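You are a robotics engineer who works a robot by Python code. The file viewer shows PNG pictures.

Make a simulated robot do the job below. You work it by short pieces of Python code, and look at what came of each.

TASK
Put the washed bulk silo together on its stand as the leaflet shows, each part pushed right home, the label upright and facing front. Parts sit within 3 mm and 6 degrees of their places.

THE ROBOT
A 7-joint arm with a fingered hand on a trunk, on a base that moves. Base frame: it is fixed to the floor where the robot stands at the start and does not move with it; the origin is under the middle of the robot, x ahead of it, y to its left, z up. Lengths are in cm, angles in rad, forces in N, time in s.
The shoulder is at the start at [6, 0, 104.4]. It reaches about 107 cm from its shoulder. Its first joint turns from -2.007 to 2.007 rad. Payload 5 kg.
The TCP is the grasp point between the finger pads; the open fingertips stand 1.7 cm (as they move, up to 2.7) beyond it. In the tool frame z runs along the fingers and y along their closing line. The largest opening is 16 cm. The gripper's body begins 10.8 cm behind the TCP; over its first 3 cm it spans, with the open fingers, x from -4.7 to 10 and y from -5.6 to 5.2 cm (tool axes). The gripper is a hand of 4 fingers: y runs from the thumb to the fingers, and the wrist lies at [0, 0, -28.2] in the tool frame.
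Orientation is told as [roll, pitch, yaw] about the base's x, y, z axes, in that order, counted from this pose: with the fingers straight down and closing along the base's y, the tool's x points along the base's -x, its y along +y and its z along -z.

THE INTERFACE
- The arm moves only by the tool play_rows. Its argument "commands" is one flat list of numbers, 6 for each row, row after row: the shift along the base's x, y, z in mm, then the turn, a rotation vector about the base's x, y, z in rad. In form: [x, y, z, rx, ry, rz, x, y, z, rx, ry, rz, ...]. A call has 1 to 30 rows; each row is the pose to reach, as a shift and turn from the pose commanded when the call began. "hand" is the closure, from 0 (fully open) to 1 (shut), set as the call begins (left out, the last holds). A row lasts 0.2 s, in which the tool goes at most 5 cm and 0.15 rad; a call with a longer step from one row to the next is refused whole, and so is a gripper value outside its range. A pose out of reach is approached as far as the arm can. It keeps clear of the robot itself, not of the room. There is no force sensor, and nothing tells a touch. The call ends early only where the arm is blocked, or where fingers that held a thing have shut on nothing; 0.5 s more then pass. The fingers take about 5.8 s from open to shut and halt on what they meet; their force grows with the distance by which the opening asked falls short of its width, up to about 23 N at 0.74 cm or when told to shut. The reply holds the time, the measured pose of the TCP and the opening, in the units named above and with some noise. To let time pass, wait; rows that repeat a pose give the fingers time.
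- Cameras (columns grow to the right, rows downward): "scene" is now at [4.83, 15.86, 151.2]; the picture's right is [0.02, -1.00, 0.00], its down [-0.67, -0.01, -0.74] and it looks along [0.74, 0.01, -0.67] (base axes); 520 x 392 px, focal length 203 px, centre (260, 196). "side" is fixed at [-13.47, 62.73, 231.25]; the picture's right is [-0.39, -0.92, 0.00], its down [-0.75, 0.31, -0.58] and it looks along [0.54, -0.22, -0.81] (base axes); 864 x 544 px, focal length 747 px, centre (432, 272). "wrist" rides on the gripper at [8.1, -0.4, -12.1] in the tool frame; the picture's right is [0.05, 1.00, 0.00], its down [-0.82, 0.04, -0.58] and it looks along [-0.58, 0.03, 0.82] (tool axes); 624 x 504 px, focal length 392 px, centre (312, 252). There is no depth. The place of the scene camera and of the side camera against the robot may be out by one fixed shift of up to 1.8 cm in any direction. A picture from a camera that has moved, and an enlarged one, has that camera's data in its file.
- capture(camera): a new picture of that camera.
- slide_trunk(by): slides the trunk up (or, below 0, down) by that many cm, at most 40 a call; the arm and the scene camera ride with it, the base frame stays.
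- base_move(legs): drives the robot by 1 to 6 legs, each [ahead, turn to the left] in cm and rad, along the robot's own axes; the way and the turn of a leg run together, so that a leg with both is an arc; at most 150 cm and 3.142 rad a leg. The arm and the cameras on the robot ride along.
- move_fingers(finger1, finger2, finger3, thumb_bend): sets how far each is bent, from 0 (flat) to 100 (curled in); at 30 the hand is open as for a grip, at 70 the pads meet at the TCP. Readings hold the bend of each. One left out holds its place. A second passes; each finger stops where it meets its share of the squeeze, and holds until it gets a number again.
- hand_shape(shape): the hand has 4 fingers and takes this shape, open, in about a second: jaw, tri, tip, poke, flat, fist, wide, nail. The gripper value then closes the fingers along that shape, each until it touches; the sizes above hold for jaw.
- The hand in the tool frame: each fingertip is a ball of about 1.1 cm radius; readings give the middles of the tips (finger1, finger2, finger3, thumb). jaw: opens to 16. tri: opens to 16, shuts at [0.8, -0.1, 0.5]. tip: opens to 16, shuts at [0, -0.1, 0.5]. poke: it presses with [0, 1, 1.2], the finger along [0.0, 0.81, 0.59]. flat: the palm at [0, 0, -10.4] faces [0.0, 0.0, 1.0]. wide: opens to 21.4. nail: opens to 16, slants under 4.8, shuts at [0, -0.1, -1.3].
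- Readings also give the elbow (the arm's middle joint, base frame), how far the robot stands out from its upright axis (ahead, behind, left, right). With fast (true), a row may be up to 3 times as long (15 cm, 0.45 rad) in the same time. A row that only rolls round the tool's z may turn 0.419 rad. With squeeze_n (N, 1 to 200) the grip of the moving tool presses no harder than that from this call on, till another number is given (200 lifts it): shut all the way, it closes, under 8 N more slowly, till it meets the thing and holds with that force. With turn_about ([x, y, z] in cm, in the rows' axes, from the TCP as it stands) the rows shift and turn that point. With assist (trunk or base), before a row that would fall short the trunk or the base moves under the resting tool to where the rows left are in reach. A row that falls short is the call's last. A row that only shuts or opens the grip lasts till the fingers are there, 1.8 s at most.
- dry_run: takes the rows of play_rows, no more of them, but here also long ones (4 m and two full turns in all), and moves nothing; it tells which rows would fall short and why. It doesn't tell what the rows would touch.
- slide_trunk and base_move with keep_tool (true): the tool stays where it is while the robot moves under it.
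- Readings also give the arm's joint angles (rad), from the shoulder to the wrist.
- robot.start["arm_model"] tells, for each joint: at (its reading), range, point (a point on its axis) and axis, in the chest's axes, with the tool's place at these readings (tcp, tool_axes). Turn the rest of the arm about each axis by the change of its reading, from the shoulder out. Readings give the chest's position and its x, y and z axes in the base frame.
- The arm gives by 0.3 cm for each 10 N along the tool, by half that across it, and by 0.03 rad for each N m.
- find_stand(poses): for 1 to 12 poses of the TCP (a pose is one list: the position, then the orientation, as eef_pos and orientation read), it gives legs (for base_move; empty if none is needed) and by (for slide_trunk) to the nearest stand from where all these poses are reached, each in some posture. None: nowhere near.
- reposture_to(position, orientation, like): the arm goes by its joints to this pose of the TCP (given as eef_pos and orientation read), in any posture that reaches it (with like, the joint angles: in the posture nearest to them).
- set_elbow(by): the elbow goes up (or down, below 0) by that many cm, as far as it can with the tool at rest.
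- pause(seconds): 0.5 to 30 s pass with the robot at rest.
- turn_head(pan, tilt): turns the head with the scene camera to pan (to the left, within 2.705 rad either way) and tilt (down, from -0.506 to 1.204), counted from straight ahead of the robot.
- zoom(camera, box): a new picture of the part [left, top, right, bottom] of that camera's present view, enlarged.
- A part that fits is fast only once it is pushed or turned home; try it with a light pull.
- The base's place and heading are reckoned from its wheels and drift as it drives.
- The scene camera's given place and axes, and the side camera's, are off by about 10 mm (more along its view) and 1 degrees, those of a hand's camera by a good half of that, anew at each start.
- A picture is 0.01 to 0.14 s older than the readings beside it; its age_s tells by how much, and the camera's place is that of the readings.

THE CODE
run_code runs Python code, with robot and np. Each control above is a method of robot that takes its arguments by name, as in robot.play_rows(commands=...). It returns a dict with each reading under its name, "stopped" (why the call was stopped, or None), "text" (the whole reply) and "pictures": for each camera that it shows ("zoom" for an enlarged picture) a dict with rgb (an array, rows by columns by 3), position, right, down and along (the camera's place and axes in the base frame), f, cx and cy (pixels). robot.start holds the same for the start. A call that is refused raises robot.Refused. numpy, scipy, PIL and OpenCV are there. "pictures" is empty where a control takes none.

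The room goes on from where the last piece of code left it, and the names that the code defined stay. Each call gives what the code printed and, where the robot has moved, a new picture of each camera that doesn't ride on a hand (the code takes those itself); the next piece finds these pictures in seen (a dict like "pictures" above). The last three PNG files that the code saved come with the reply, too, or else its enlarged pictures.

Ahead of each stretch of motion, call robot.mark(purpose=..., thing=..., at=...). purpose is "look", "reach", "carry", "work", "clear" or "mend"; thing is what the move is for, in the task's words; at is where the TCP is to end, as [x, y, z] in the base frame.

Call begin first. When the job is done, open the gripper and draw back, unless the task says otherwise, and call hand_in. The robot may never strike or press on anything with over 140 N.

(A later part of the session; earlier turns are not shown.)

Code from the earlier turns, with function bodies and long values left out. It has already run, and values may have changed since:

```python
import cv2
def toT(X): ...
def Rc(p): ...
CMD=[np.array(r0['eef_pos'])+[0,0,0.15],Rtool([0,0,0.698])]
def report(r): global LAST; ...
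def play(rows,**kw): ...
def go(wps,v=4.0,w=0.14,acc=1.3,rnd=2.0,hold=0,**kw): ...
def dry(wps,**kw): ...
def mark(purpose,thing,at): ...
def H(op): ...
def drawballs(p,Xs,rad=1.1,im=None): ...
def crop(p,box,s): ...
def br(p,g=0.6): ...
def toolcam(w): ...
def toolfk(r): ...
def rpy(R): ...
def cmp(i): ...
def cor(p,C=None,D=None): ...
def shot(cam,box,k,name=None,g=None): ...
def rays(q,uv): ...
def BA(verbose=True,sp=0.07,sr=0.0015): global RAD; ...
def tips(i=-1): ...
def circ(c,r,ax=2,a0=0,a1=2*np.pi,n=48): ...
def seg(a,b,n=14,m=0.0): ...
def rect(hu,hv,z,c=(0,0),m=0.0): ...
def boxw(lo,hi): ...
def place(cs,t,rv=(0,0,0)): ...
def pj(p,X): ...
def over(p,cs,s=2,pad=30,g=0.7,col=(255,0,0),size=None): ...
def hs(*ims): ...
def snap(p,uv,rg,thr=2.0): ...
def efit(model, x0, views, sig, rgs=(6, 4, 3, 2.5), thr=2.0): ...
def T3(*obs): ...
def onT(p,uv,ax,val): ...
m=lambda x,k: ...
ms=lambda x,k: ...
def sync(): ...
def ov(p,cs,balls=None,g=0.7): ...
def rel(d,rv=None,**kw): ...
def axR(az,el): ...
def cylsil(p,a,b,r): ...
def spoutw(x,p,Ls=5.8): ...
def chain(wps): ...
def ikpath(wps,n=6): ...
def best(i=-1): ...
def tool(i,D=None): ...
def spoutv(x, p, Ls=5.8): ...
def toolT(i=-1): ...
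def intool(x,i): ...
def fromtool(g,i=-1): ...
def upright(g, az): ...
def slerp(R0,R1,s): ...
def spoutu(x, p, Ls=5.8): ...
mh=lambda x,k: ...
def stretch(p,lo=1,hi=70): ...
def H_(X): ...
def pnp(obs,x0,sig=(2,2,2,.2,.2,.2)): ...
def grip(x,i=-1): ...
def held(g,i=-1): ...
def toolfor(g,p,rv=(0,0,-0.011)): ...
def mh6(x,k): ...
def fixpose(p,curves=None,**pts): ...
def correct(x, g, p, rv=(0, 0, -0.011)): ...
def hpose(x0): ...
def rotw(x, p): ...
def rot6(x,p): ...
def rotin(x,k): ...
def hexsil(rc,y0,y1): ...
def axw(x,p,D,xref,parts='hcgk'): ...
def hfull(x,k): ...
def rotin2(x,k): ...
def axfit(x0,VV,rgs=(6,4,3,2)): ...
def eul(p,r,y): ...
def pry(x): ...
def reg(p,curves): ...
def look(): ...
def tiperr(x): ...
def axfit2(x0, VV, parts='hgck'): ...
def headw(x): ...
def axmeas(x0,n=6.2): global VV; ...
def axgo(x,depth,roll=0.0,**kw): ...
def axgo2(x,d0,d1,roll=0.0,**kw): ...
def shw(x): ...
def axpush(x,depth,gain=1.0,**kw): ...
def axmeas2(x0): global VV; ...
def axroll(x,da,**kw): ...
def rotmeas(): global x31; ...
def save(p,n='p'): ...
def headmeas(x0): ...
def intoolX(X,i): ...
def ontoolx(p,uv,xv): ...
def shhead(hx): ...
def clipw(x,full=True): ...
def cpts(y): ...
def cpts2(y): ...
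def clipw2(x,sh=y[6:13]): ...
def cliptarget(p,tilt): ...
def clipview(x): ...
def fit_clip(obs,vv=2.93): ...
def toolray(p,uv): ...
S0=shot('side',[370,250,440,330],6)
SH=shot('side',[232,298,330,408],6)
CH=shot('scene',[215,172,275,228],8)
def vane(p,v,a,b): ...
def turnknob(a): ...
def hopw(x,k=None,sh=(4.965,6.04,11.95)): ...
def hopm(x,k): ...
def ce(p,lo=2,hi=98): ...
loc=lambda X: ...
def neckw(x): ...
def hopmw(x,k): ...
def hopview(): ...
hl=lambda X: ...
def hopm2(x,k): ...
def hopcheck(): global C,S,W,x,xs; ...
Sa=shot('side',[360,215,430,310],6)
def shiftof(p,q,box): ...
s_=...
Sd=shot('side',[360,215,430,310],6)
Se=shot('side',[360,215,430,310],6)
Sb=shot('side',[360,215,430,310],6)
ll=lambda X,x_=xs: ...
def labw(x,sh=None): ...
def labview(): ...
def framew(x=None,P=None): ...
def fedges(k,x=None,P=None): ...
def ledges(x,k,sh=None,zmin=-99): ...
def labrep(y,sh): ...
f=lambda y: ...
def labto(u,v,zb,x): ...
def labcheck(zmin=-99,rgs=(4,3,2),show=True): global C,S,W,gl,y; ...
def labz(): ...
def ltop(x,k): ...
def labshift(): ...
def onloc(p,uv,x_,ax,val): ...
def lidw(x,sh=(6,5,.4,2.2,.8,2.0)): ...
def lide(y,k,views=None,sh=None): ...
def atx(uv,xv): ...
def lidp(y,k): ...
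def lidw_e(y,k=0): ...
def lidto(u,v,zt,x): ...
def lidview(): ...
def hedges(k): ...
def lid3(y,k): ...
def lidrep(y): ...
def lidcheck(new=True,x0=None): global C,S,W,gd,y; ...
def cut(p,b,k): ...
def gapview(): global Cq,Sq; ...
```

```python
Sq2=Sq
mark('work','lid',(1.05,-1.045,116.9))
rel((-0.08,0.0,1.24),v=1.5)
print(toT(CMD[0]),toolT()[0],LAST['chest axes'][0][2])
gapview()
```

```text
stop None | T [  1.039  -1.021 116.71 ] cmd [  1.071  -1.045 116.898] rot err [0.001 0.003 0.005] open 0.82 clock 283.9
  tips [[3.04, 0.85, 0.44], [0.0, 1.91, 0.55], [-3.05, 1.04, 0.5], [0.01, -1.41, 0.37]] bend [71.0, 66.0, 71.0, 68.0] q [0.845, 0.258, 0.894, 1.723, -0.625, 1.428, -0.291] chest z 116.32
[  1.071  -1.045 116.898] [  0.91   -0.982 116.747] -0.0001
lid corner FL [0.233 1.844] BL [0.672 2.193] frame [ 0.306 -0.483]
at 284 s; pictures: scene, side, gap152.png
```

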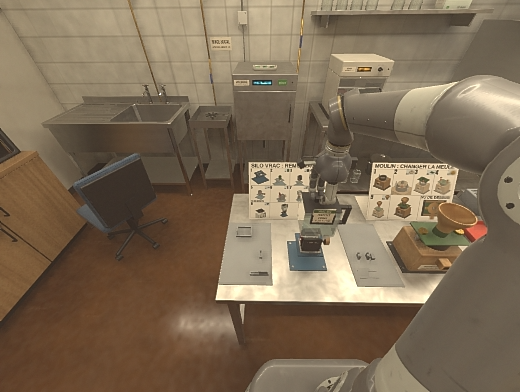

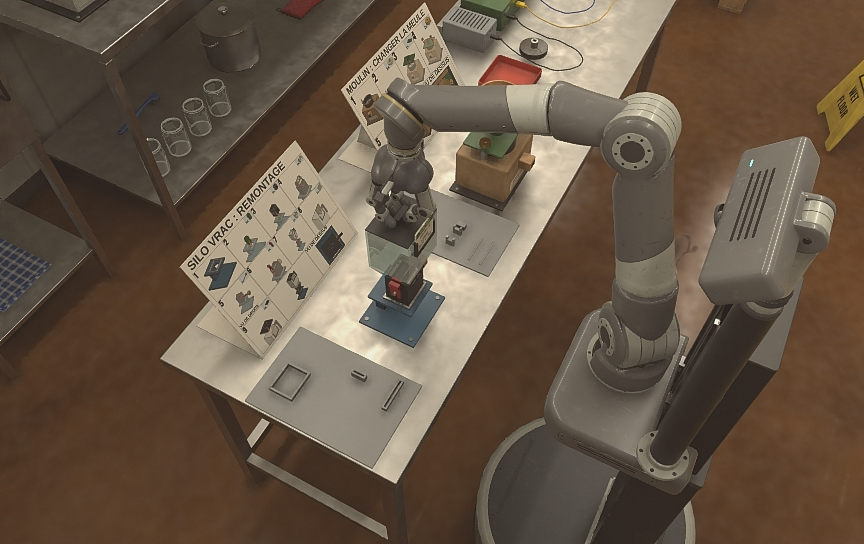

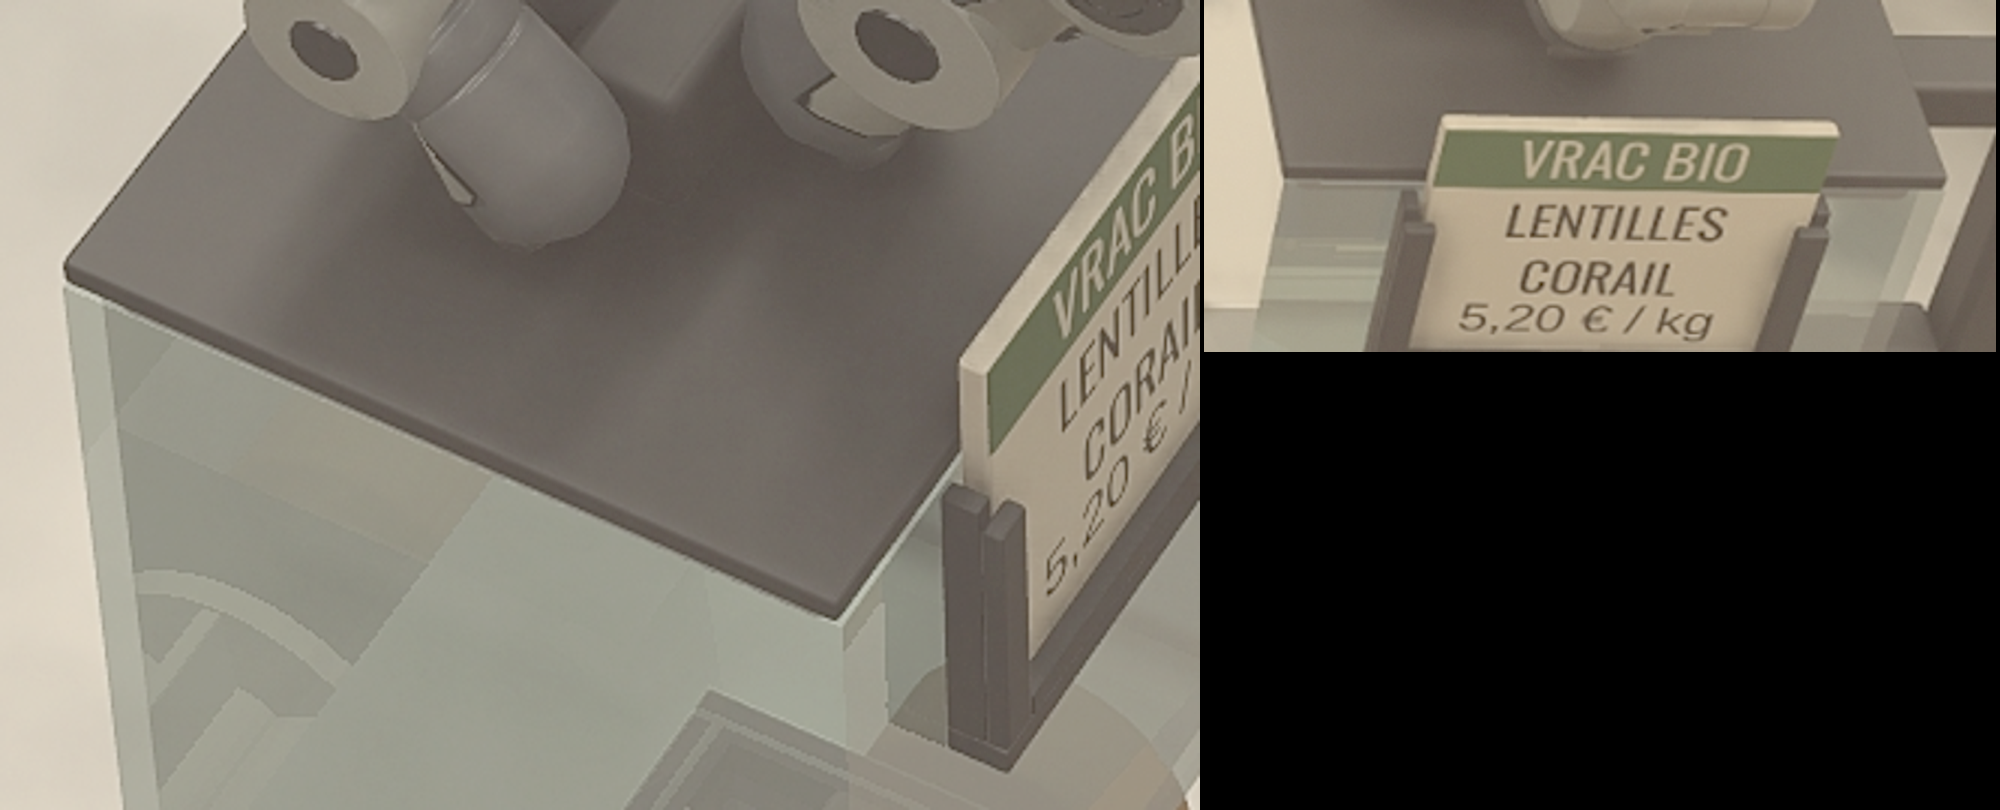

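```python
rel((0,0.0,0.14),v=1.0)
print(toT(CMD[0]),toolT()[0],LAST['chest axes'][0][2])
gapview()
print(np.mean([toolT(-i)[0] for i in range(1,3)],0))
```

```text
stop None | T [  0.883  -1.021 116.75 ] cmd [  1.071  -1.045 117.038] rot err [0.001 0.003 0.005] open 0.79 clock 284.3
  tips [[2.96, 0.82, 0.55], [0.0, 1.91, 0.55], [-3.01, 0.89, 0.46], [-0.04, -1.59, 0.31]] bend [71.0, 66.0, 71.0, 68.0] q [0.846, 0.258, 0.894, 1.723, -0.623, 1.426, -0.291] chest z 116.35
[  1.071  -1.045 117.038] [  0.889  -0.991 116.778] -0.0001
lid corner FL [-0.007  1.631] BL [0.507 2.05 ] frame [ 0.11  -0.637]
[  0.9    -0.987 116.762]
at 284 s; pictures: scene, side, gap153.png
```

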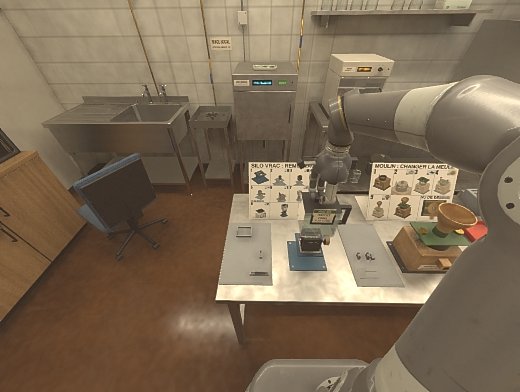

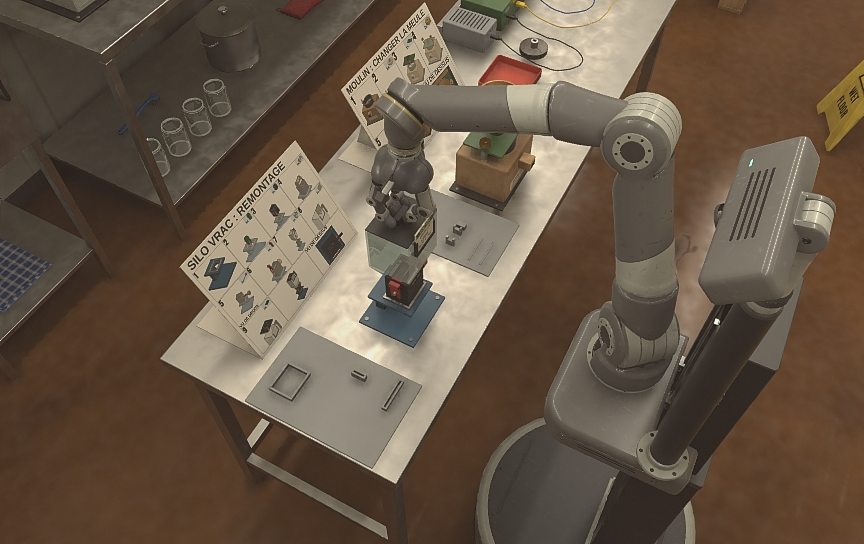

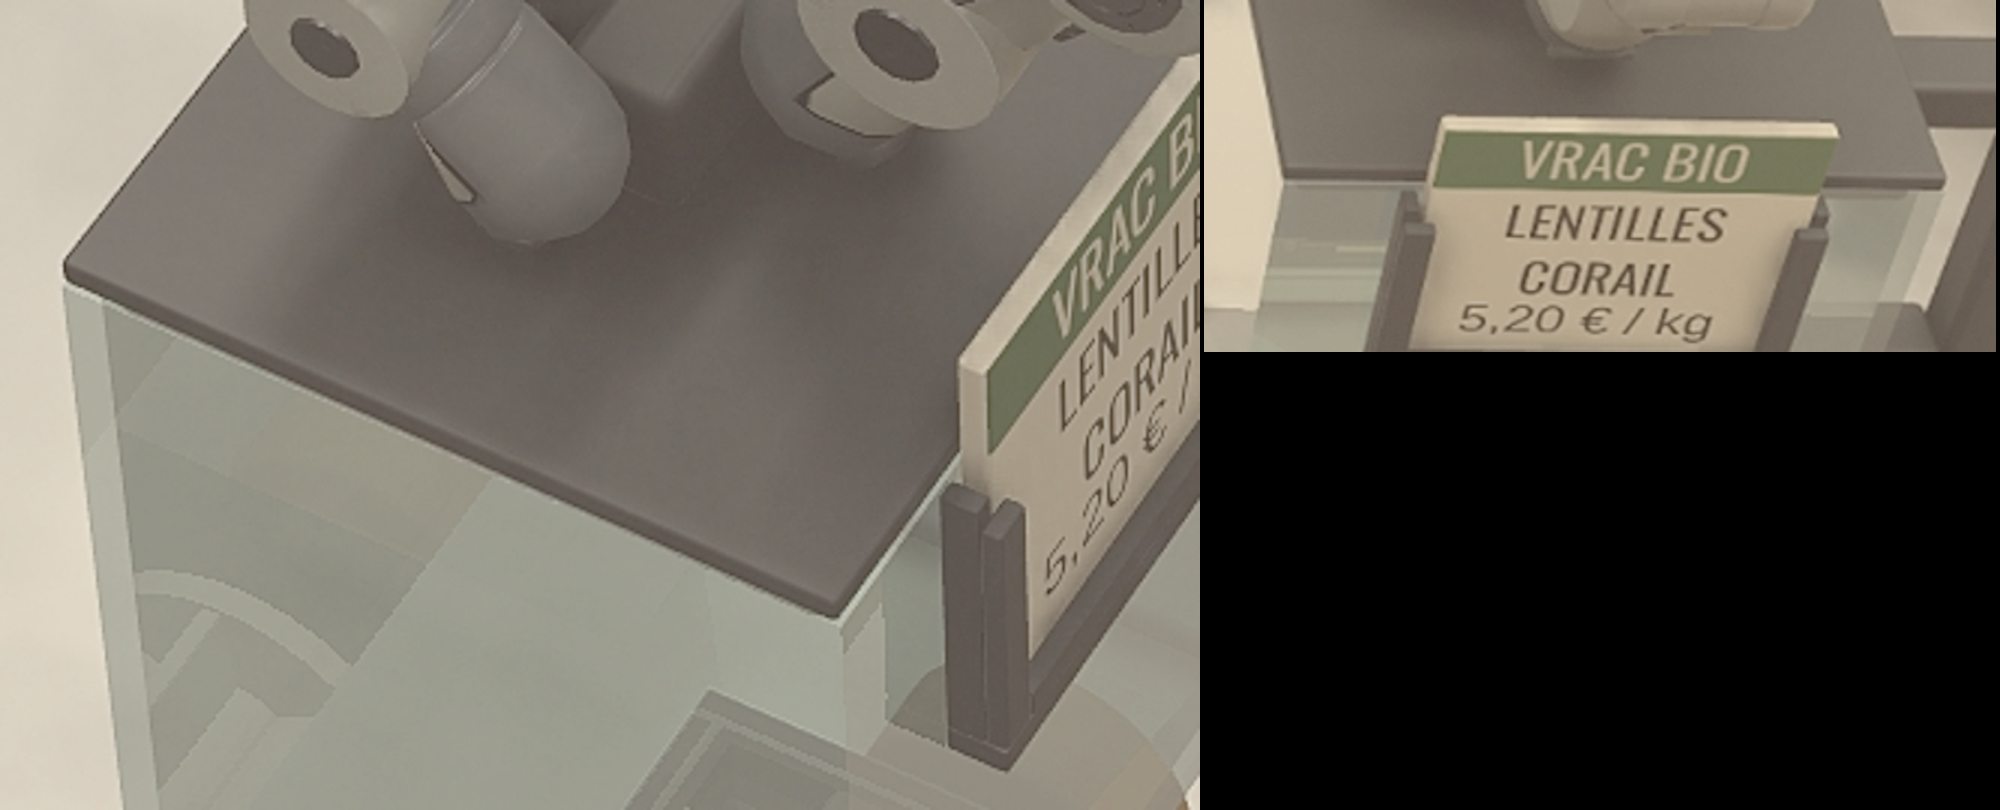

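```python
mark('clear','lid',(1.07,-1.045,123.0))
play(np.zeros(6),hand=H(2.8),squeeze_n=200)
gapview()
```

```text
stop None | T [  1.136  -1.076 116.89 ] cmd [  1.071  -1.045 117.038] rot err [-0.     0.002  0.001] open 3.0 clock 285.8
  tips [[2.97, 2.56, 0.6], [0.02, 2.55, 0.65], [-3.04, 2.52, 0.55], [0.0, -2.71, 0.4]] bend [62.0, 63.0, 63.0, 62.0] q [0.845, 0.257, 0.894, 1.721, -0.625, 1.426, -0.291] chest z 116.37
lid corner FL [0.119 2.289] BL [0.544 2.559] frame [ 0.189 -0.231]
at 286 s; pictures: scene, side, gap154.png
```

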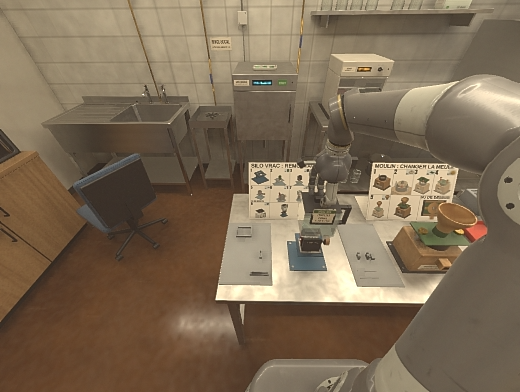

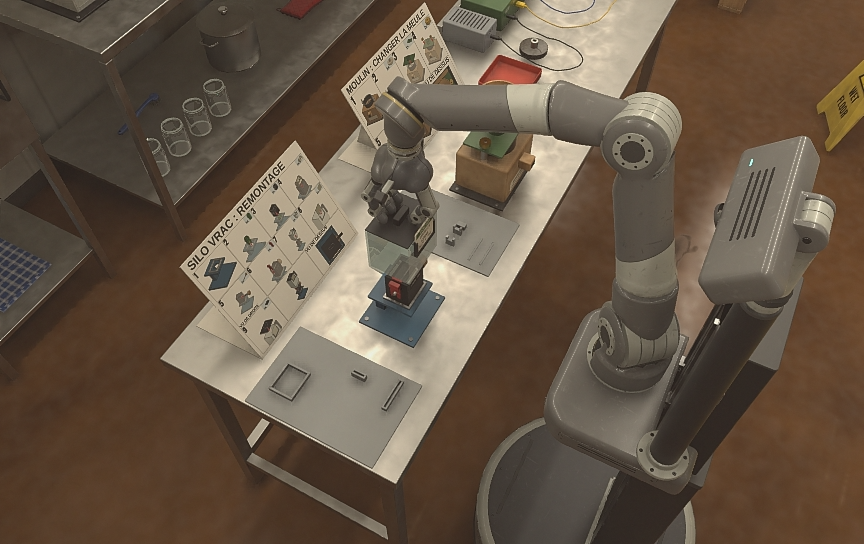

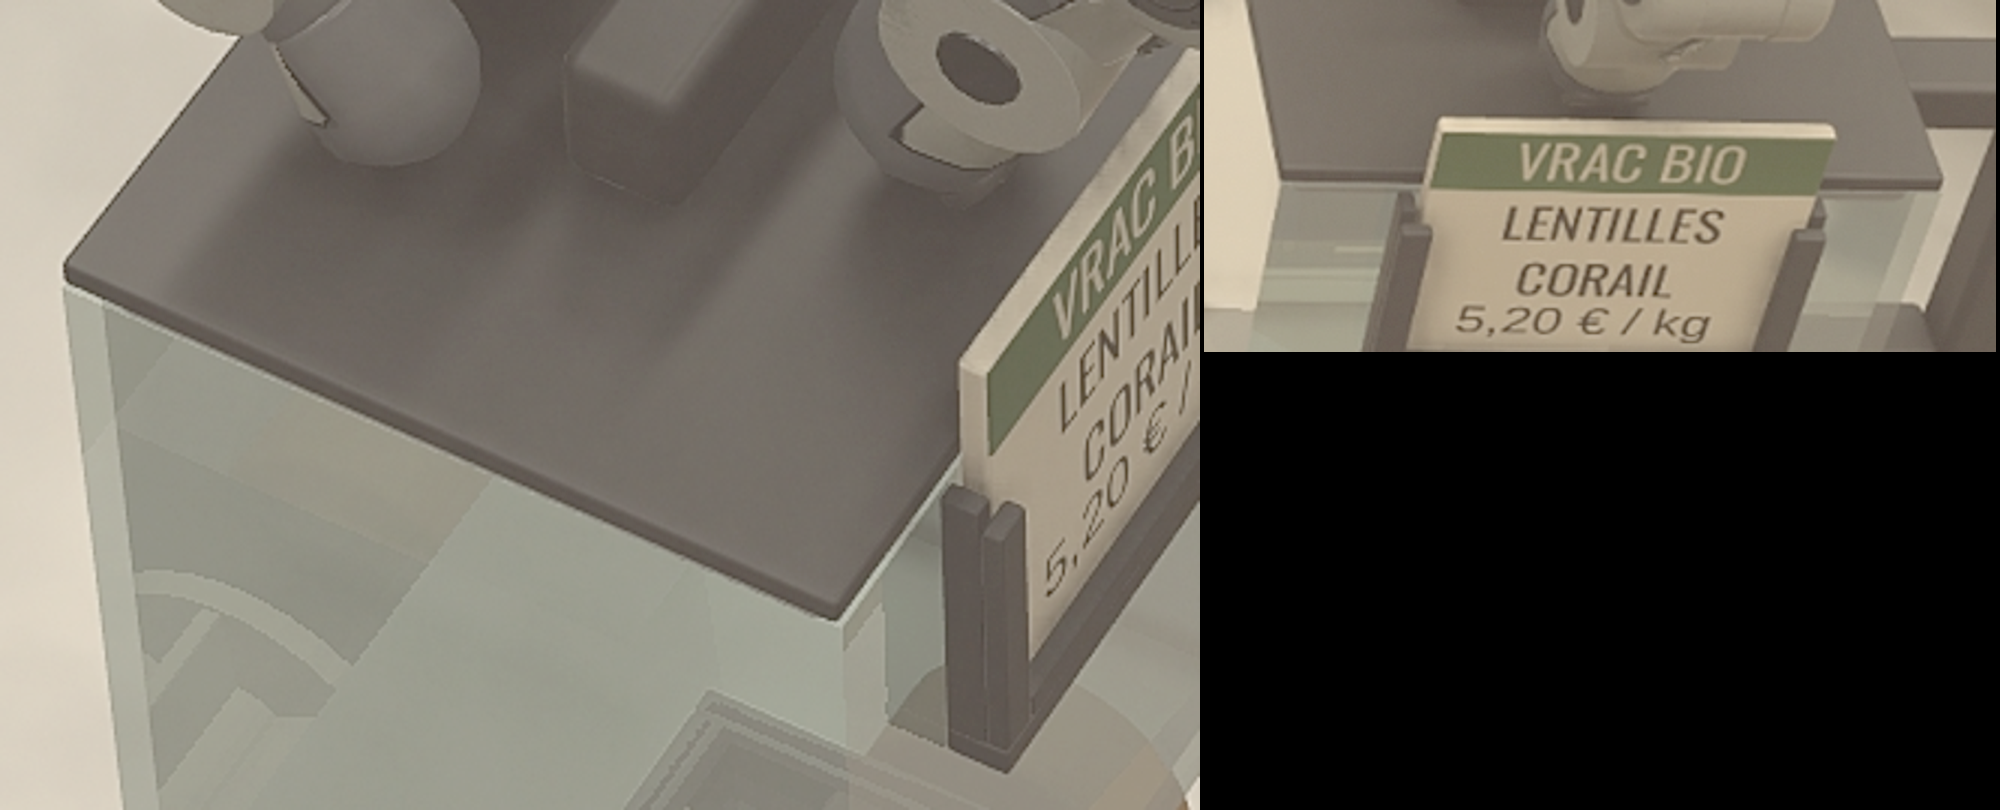

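```python
pE=np.array([-9.0,-1.0,133.0])
print(dry([(np.array([1.2,-1.045,122.5]),CMD[1]),(pE,CMD[1])]))
```

```text
9 every row is in reach
fingertips at the last pose, as now bent (base frame): [[71.7, 28.6, 132.5], [73.5, 26.2, 132.5], [75.4, 23.9, 132.5], [69.5, 23.0, 132.4]]
None
at 286 s; pictures: scene, side
```

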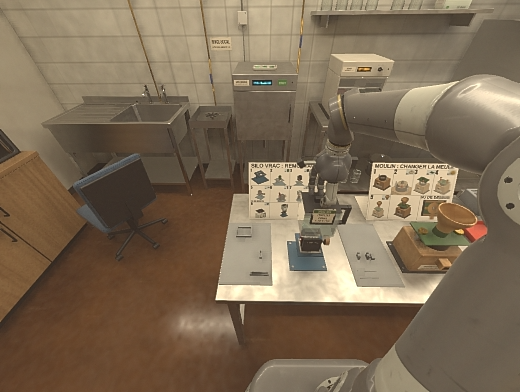

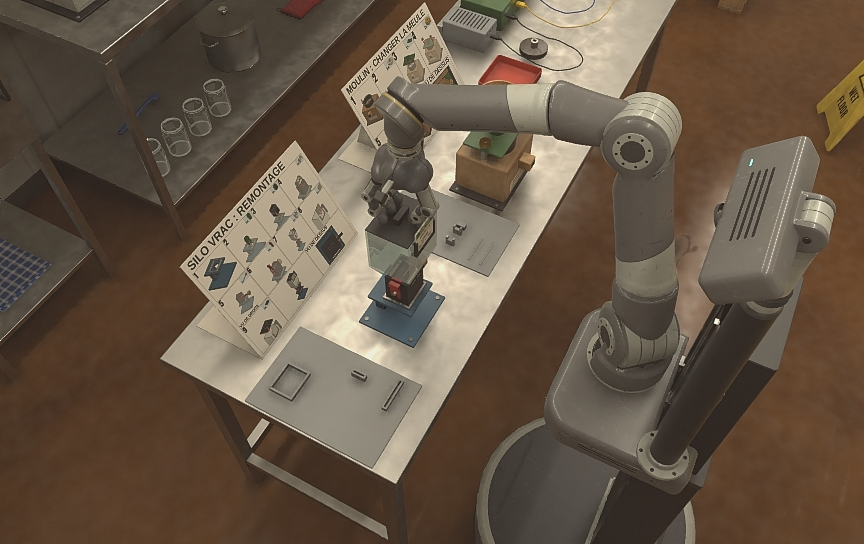

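```python
mark('clear','lid',pE)
rel((0.15,0,4.5))
go([(pE,CMD[1])],v=2.5,hand=0.0)
S=shot('side',[345,175,465,355],6);C=shot('scene',[280,180,360,280],8)
labshift()
save(hs(br(S,.8),br(C,.8)),'final')
L=shot('side',[175,135,365,365],5);save(br(L,.9),'leaf')
```

```text
stop None | T [  1.241  -1.216 121.53 ] cmd [  1.221  -1.045 121.538] rot err [-0.002  0.001  0.005] open 2.87 clock 287.0
  tips [[2.97, 2.47, 0.58], [0.02, 2.55, 0.65], [-3.04, 2.52, 0.55], [0.0, -2.71, 0.4]] bend [63.0, 63.0, 63.0, 63.0] q [0.84, 0.229, 0.885, 1.625, -0.646, 1.562, -0.372] chest z 116.37
stop None | T [ -8.893  -1.112 133.   ] cmd [ -9.  -1. 133.] rot err [-0.     0.001  0.005] open 15.94 clock 289.2
  tips [[3.03, 9.12, 0.58], [0.04, 9.17, 0.62], [-2.98, 8.97, 0.73], [-0.01, -9.38, 0.44]] bend [30.0, 30.0, 30.0, 28.0] q [1.033, -0.155, 0.803, 1.623, -0.487, 1.904, -0.824] chest z 116.34
px/cm [ -0.577 -19.2  ] label [-0.312  0.046] frame [-0.039  0.033]
at 289 s; pictures: scene, side, final155.png, leaf156.png
```

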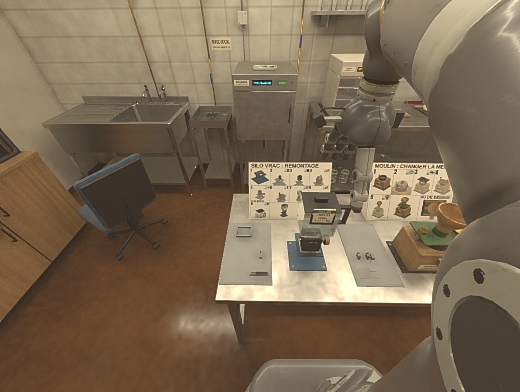

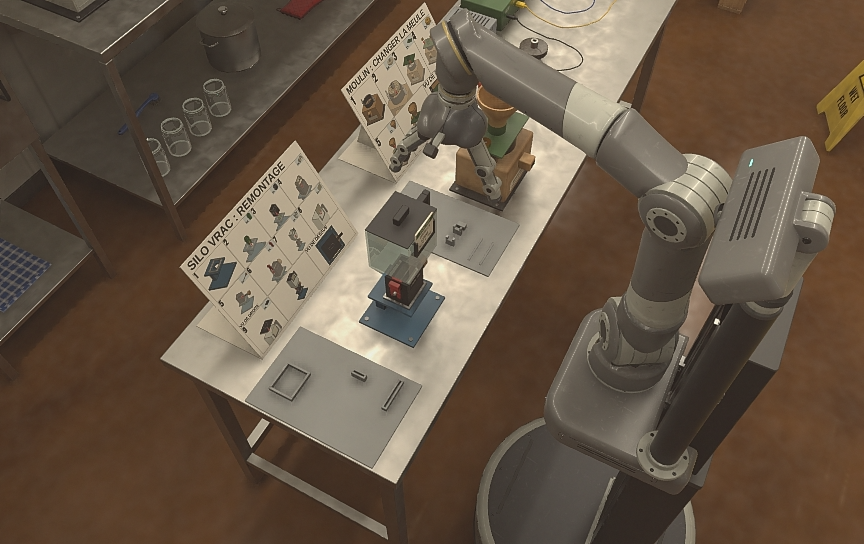

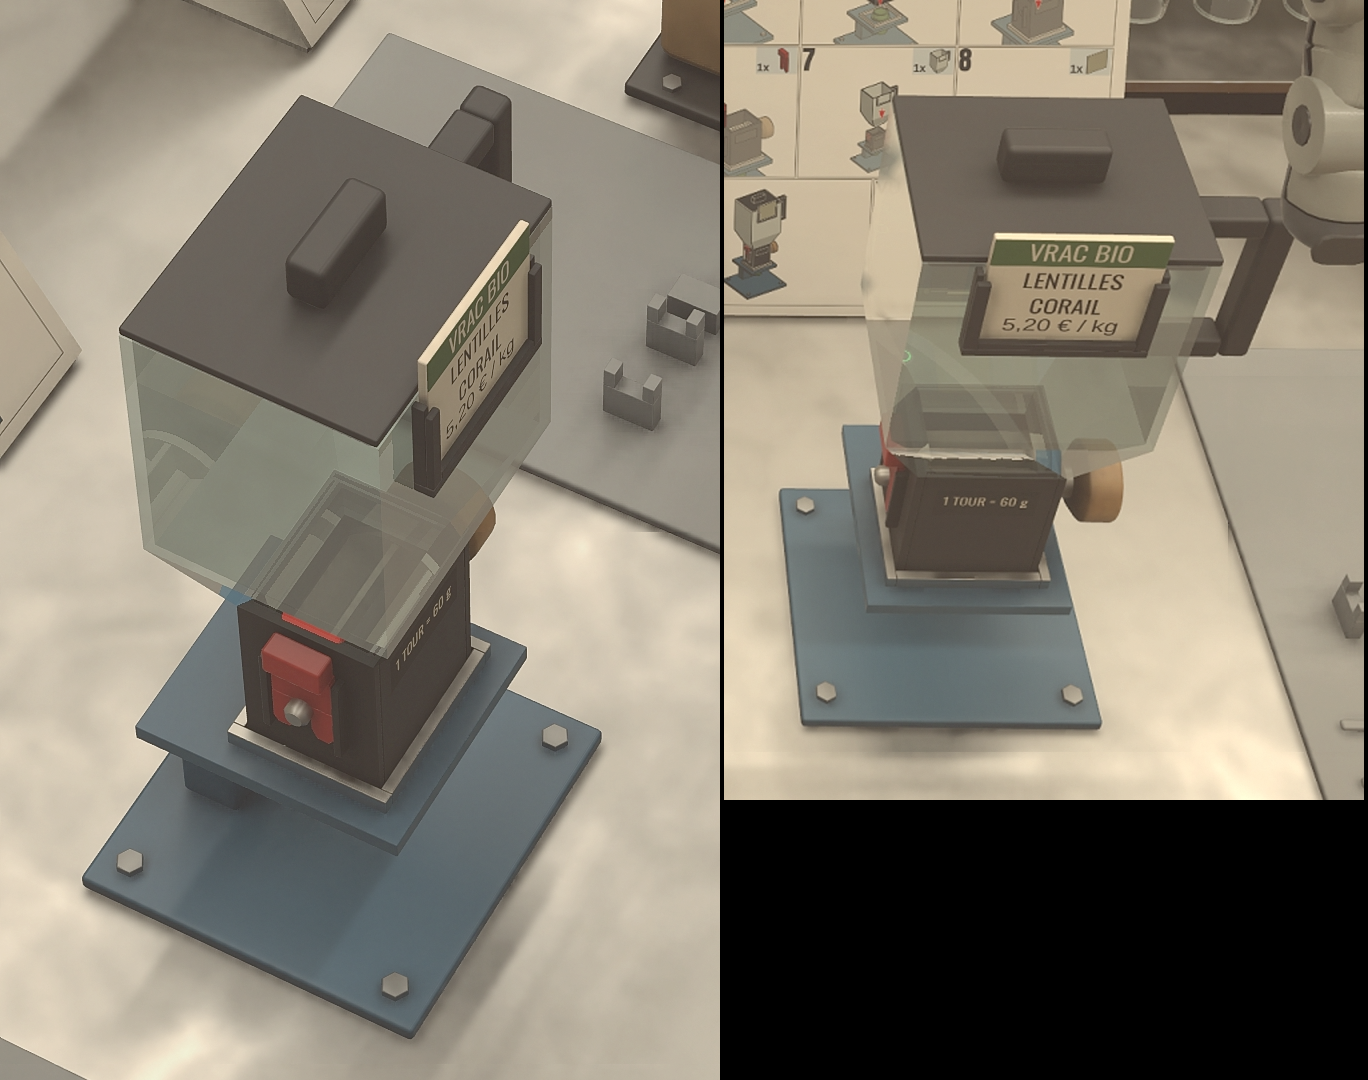

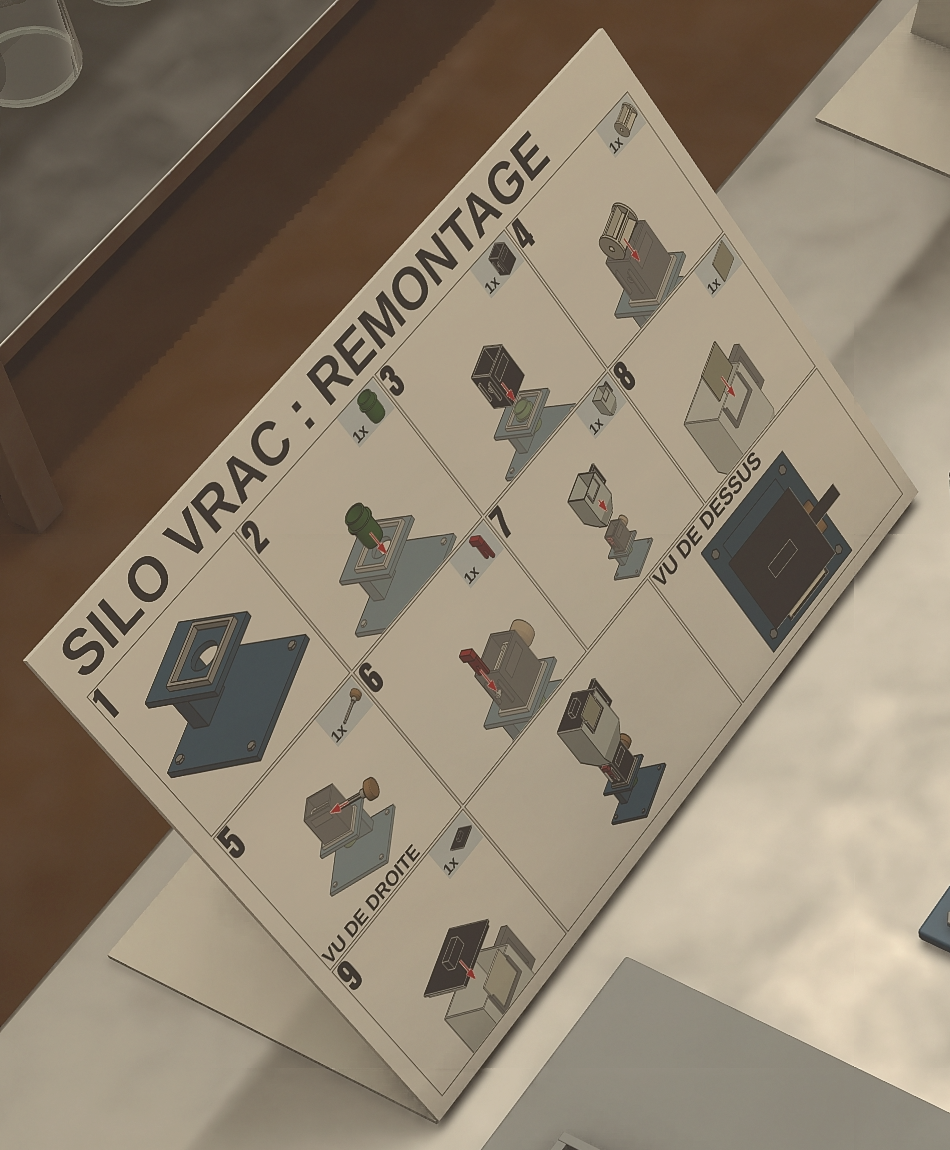

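```python
L=shot('side',[175,135,365,365],6)
k=6/5
src=np.float32([[23,660],[602,28],[917,497],[438,1122]])*k
dst=np.float32([[0,0],[2400,0],[2400,1700],[0,1700]])
M=cv2.getPerspectiveTransform(src,dst);im=cv2.warpPerspective(L['rgb'],M,(2400,1700),flags=cv2.INTER_CUBIC)
a=cv2.resize(im[1150:1680,40:1250],None,fx=1.6,fy=1.6,interpolation=cv2.INTER_CUBIC)
save(br(a,.8),'leafend')
K=shot('side',[372,255,435,315],6)
save(br(cv2.resize(K['rgb'],None,fx=2.5,fy=2.5,interpolation=cv2.INTER_CUBIC),.6),'clip')
```

```text
at 289 s; pictures: leafend157.png, clip158.png
```

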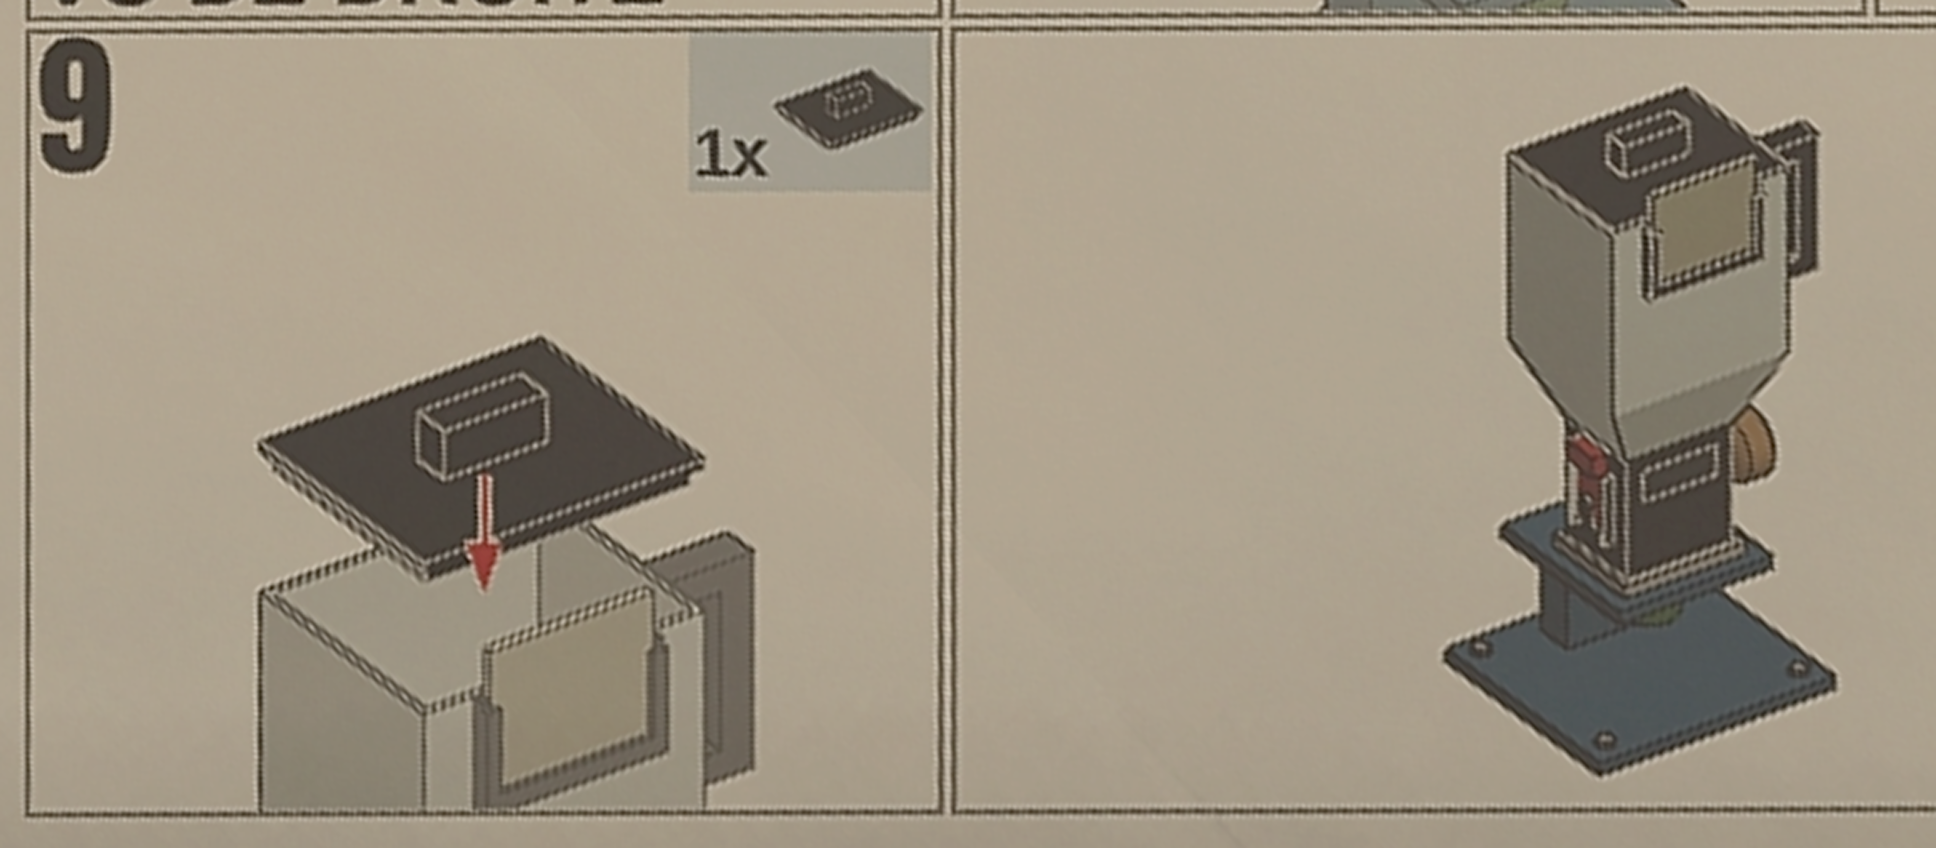

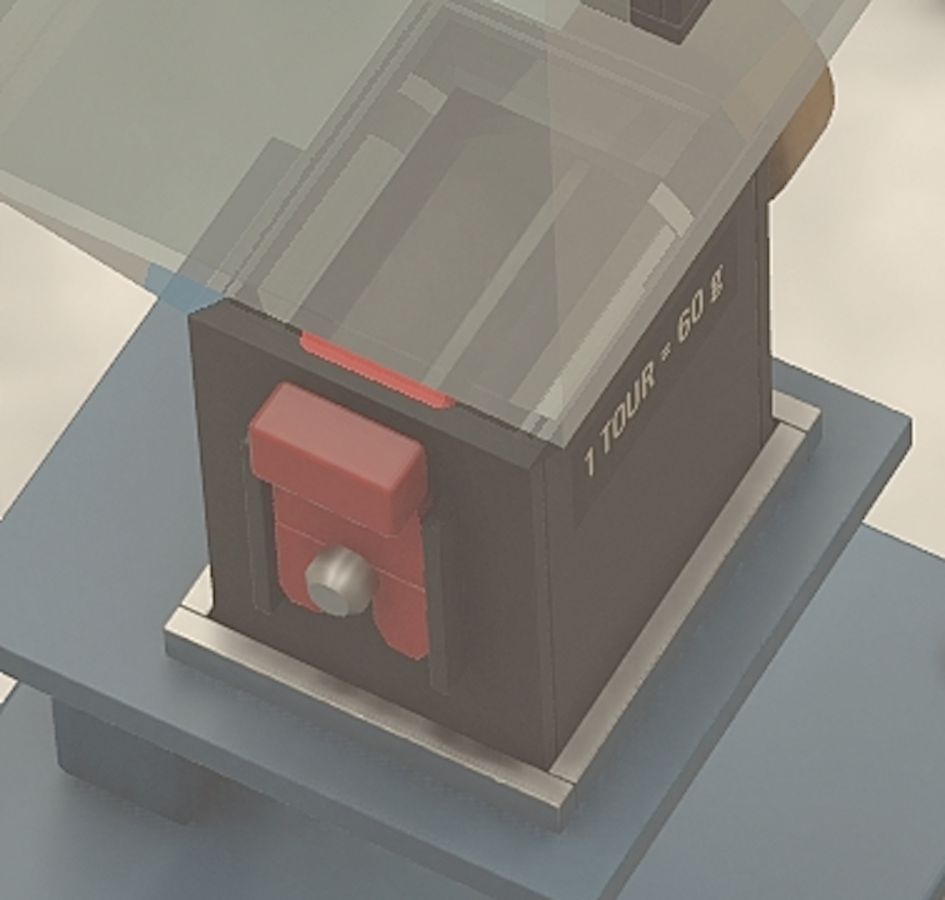

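```python
import os,glob
fs=sorted(glob.glob('*.png'),key=os.path.getmtime);print(os.getcwd(),len(fs));print([f for f in fs if 'zoom' not in f][-170:])
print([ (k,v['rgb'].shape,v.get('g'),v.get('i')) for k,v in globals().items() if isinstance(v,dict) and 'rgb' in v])
```

```text
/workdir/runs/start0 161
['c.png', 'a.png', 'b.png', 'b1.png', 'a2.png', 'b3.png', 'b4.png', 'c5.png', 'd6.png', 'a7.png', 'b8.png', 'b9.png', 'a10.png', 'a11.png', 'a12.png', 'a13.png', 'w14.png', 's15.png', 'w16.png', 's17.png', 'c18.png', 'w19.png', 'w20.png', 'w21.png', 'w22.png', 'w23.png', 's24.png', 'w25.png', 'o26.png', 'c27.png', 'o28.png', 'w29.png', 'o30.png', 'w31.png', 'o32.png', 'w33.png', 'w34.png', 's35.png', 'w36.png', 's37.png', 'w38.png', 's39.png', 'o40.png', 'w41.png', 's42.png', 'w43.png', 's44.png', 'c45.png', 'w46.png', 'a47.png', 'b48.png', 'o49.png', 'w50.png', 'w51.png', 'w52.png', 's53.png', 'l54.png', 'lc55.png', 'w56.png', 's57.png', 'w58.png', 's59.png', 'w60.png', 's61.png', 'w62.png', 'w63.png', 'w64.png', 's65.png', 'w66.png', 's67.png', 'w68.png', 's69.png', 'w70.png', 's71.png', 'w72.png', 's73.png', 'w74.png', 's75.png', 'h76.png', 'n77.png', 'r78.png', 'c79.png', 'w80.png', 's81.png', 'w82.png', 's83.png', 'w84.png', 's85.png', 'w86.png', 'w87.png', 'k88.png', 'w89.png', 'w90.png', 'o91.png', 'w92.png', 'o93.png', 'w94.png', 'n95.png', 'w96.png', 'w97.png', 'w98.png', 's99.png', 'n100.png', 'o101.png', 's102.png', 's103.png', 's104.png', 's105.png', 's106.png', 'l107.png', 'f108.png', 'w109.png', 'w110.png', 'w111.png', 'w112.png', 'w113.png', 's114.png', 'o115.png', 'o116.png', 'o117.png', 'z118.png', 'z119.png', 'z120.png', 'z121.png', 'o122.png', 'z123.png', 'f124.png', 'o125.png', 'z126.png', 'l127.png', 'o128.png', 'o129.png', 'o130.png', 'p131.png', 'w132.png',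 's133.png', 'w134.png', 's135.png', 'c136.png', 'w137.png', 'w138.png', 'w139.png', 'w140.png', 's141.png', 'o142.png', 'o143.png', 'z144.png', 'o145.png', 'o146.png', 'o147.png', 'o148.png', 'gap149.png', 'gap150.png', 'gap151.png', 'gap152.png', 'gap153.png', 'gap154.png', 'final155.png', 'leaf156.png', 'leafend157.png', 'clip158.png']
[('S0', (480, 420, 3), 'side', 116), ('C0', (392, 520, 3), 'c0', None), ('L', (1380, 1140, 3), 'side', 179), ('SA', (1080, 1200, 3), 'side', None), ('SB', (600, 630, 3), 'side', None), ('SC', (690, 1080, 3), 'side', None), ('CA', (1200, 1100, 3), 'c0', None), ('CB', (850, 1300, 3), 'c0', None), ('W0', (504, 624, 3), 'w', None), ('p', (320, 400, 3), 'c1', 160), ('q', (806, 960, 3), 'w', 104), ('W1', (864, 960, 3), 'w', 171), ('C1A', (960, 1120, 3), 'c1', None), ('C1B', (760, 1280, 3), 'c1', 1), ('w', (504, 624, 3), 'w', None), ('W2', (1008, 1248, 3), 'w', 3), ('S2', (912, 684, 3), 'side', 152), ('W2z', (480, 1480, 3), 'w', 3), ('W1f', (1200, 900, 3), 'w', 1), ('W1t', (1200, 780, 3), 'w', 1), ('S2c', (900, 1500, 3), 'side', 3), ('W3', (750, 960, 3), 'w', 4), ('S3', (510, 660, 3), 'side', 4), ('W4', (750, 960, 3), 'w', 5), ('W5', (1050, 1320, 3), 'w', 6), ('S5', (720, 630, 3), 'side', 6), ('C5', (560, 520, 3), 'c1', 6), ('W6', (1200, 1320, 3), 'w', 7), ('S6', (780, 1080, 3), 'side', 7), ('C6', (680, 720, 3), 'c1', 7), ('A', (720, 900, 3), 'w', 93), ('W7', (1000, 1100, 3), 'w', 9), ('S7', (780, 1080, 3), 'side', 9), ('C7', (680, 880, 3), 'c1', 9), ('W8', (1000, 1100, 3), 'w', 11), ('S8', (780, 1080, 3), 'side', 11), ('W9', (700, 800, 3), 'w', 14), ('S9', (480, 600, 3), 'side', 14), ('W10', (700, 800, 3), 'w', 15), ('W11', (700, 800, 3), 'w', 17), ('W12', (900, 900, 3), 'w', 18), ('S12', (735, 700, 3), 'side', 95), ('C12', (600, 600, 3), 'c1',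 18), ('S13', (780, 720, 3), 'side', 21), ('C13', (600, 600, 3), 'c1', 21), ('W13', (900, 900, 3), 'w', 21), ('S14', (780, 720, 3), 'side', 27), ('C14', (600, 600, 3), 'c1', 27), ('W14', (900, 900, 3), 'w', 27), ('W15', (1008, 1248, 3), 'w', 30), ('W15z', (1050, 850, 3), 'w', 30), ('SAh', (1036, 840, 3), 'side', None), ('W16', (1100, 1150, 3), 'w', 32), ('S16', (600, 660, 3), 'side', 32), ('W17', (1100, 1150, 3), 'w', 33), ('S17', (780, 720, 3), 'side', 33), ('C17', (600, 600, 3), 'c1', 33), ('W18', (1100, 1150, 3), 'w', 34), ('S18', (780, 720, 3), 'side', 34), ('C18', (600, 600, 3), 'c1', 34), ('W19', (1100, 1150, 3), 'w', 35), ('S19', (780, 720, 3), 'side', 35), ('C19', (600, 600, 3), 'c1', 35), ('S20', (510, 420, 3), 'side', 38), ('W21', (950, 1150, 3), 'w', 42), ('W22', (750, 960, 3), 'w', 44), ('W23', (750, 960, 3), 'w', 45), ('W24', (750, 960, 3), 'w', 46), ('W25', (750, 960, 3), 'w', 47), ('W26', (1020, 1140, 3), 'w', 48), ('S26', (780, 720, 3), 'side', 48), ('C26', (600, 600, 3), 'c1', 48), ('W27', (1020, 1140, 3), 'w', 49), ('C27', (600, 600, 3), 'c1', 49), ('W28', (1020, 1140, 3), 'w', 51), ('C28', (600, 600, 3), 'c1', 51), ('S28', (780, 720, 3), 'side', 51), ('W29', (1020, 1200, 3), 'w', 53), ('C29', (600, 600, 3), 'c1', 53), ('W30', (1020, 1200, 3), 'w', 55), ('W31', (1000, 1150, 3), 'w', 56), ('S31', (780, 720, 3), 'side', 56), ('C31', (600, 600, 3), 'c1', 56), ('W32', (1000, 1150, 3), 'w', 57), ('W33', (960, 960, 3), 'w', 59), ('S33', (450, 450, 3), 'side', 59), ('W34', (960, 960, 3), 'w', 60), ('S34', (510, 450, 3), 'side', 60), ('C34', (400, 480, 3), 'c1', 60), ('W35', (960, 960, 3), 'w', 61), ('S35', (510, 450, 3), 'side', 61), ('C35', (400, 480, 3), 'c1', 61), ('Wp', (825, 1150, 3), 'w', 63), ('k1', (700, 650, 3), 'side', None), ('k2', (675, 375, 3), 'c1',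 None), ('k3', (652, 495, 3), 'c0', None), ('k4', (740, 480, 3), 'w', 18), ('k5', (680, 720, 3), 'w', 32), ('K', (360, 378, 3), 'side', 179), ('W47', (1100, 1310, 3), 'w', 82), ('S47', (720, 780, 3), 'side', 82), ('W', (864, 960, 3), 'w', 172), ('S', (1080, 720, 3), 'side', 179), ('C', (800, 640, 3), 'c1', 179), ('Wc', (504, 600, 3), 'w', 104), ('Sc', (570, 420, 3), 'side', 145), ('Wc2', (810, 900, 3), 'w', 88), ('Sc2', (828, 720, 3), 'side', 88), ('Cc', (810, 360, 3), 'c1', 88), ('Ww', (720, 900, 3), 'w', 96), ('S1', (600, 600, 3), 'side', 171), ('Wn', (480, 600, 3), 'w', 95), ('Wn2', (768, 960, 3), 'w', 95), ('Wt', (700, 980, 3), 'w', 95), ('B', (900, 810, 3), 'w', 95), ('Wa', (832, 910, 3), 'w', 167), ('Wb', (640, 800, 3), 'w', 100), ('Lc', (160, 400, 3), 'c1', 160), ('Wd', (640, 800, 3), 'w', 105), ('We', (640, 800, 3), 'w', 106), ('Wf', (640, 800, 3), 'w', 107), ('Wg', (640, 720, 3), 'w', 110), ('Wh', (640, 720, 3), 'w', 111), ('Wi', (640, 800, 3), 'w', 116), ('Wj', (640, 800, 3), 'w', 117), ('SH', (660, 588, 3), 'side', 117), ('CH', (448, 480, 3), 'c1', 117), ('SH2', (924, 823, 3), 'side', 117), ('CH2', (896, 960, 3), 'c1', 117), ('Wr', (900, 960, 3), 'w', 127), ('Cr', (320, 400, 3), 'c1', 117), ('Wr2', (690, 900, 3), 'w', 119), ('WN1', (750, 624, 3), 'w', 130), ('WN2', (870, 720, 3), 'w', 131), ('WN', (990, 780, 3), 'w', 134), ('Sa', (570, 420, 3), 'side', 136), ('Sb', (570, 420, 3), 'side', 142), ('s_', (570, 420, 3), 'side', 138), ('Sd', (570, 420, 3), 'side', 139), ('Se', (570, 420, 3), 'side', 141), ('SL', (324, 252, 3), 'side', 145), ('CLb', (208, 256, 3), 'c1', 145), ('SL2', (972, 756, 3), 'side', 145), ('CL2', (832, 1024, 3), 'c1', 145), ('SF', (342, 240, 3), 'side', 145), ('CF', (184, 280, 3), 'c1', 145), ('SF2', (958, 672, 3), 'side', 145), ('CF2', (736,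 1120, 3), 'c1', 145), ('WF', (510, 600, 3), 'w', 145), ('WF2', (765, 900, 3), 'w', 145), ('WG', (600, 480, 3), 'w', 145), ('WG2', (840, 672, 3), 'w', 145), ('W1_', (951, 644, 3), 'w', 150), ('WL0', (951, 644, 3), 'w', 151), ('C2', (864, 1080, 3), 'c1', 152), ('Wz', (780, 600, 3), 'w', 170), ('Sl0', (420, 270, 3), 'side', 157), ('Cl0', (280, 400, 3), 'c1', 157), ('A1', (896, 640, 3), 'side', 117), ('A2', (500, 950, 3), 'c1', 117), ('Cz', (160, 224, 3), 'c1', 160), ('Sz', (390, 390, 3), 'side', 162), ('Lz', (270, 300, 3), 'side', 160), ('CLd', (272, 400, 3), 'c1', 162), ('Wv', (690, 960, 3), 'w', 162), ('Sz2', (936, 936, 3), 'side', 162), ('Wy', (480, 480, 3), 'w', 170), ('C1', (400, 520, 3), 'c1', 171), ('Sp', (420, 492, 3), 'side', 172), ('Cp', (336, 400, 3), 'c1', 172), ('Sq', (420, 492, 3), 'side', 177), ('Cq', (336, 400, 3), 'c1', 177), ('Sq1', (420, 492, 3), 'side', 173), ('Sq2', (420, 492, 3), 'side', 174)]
at 289 s; pictures: none, as the robot has not moved
```

```python
def rs(p,h=640):
    im=br(p,.7);return cv2.resize(im,None,fx=h/im.shape[0],fy=h/im.shape[0],interpolation=cv2.INTER_CUBIC)
save(hs(rs(S0),rs(SH),rs(CH)),'before')
save(hs(rs(Sa),rs(s_),rs(Sd),rs(Se),rs(Sb)),'during')
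```

```text
at 289 s; pictures: before159.png
```

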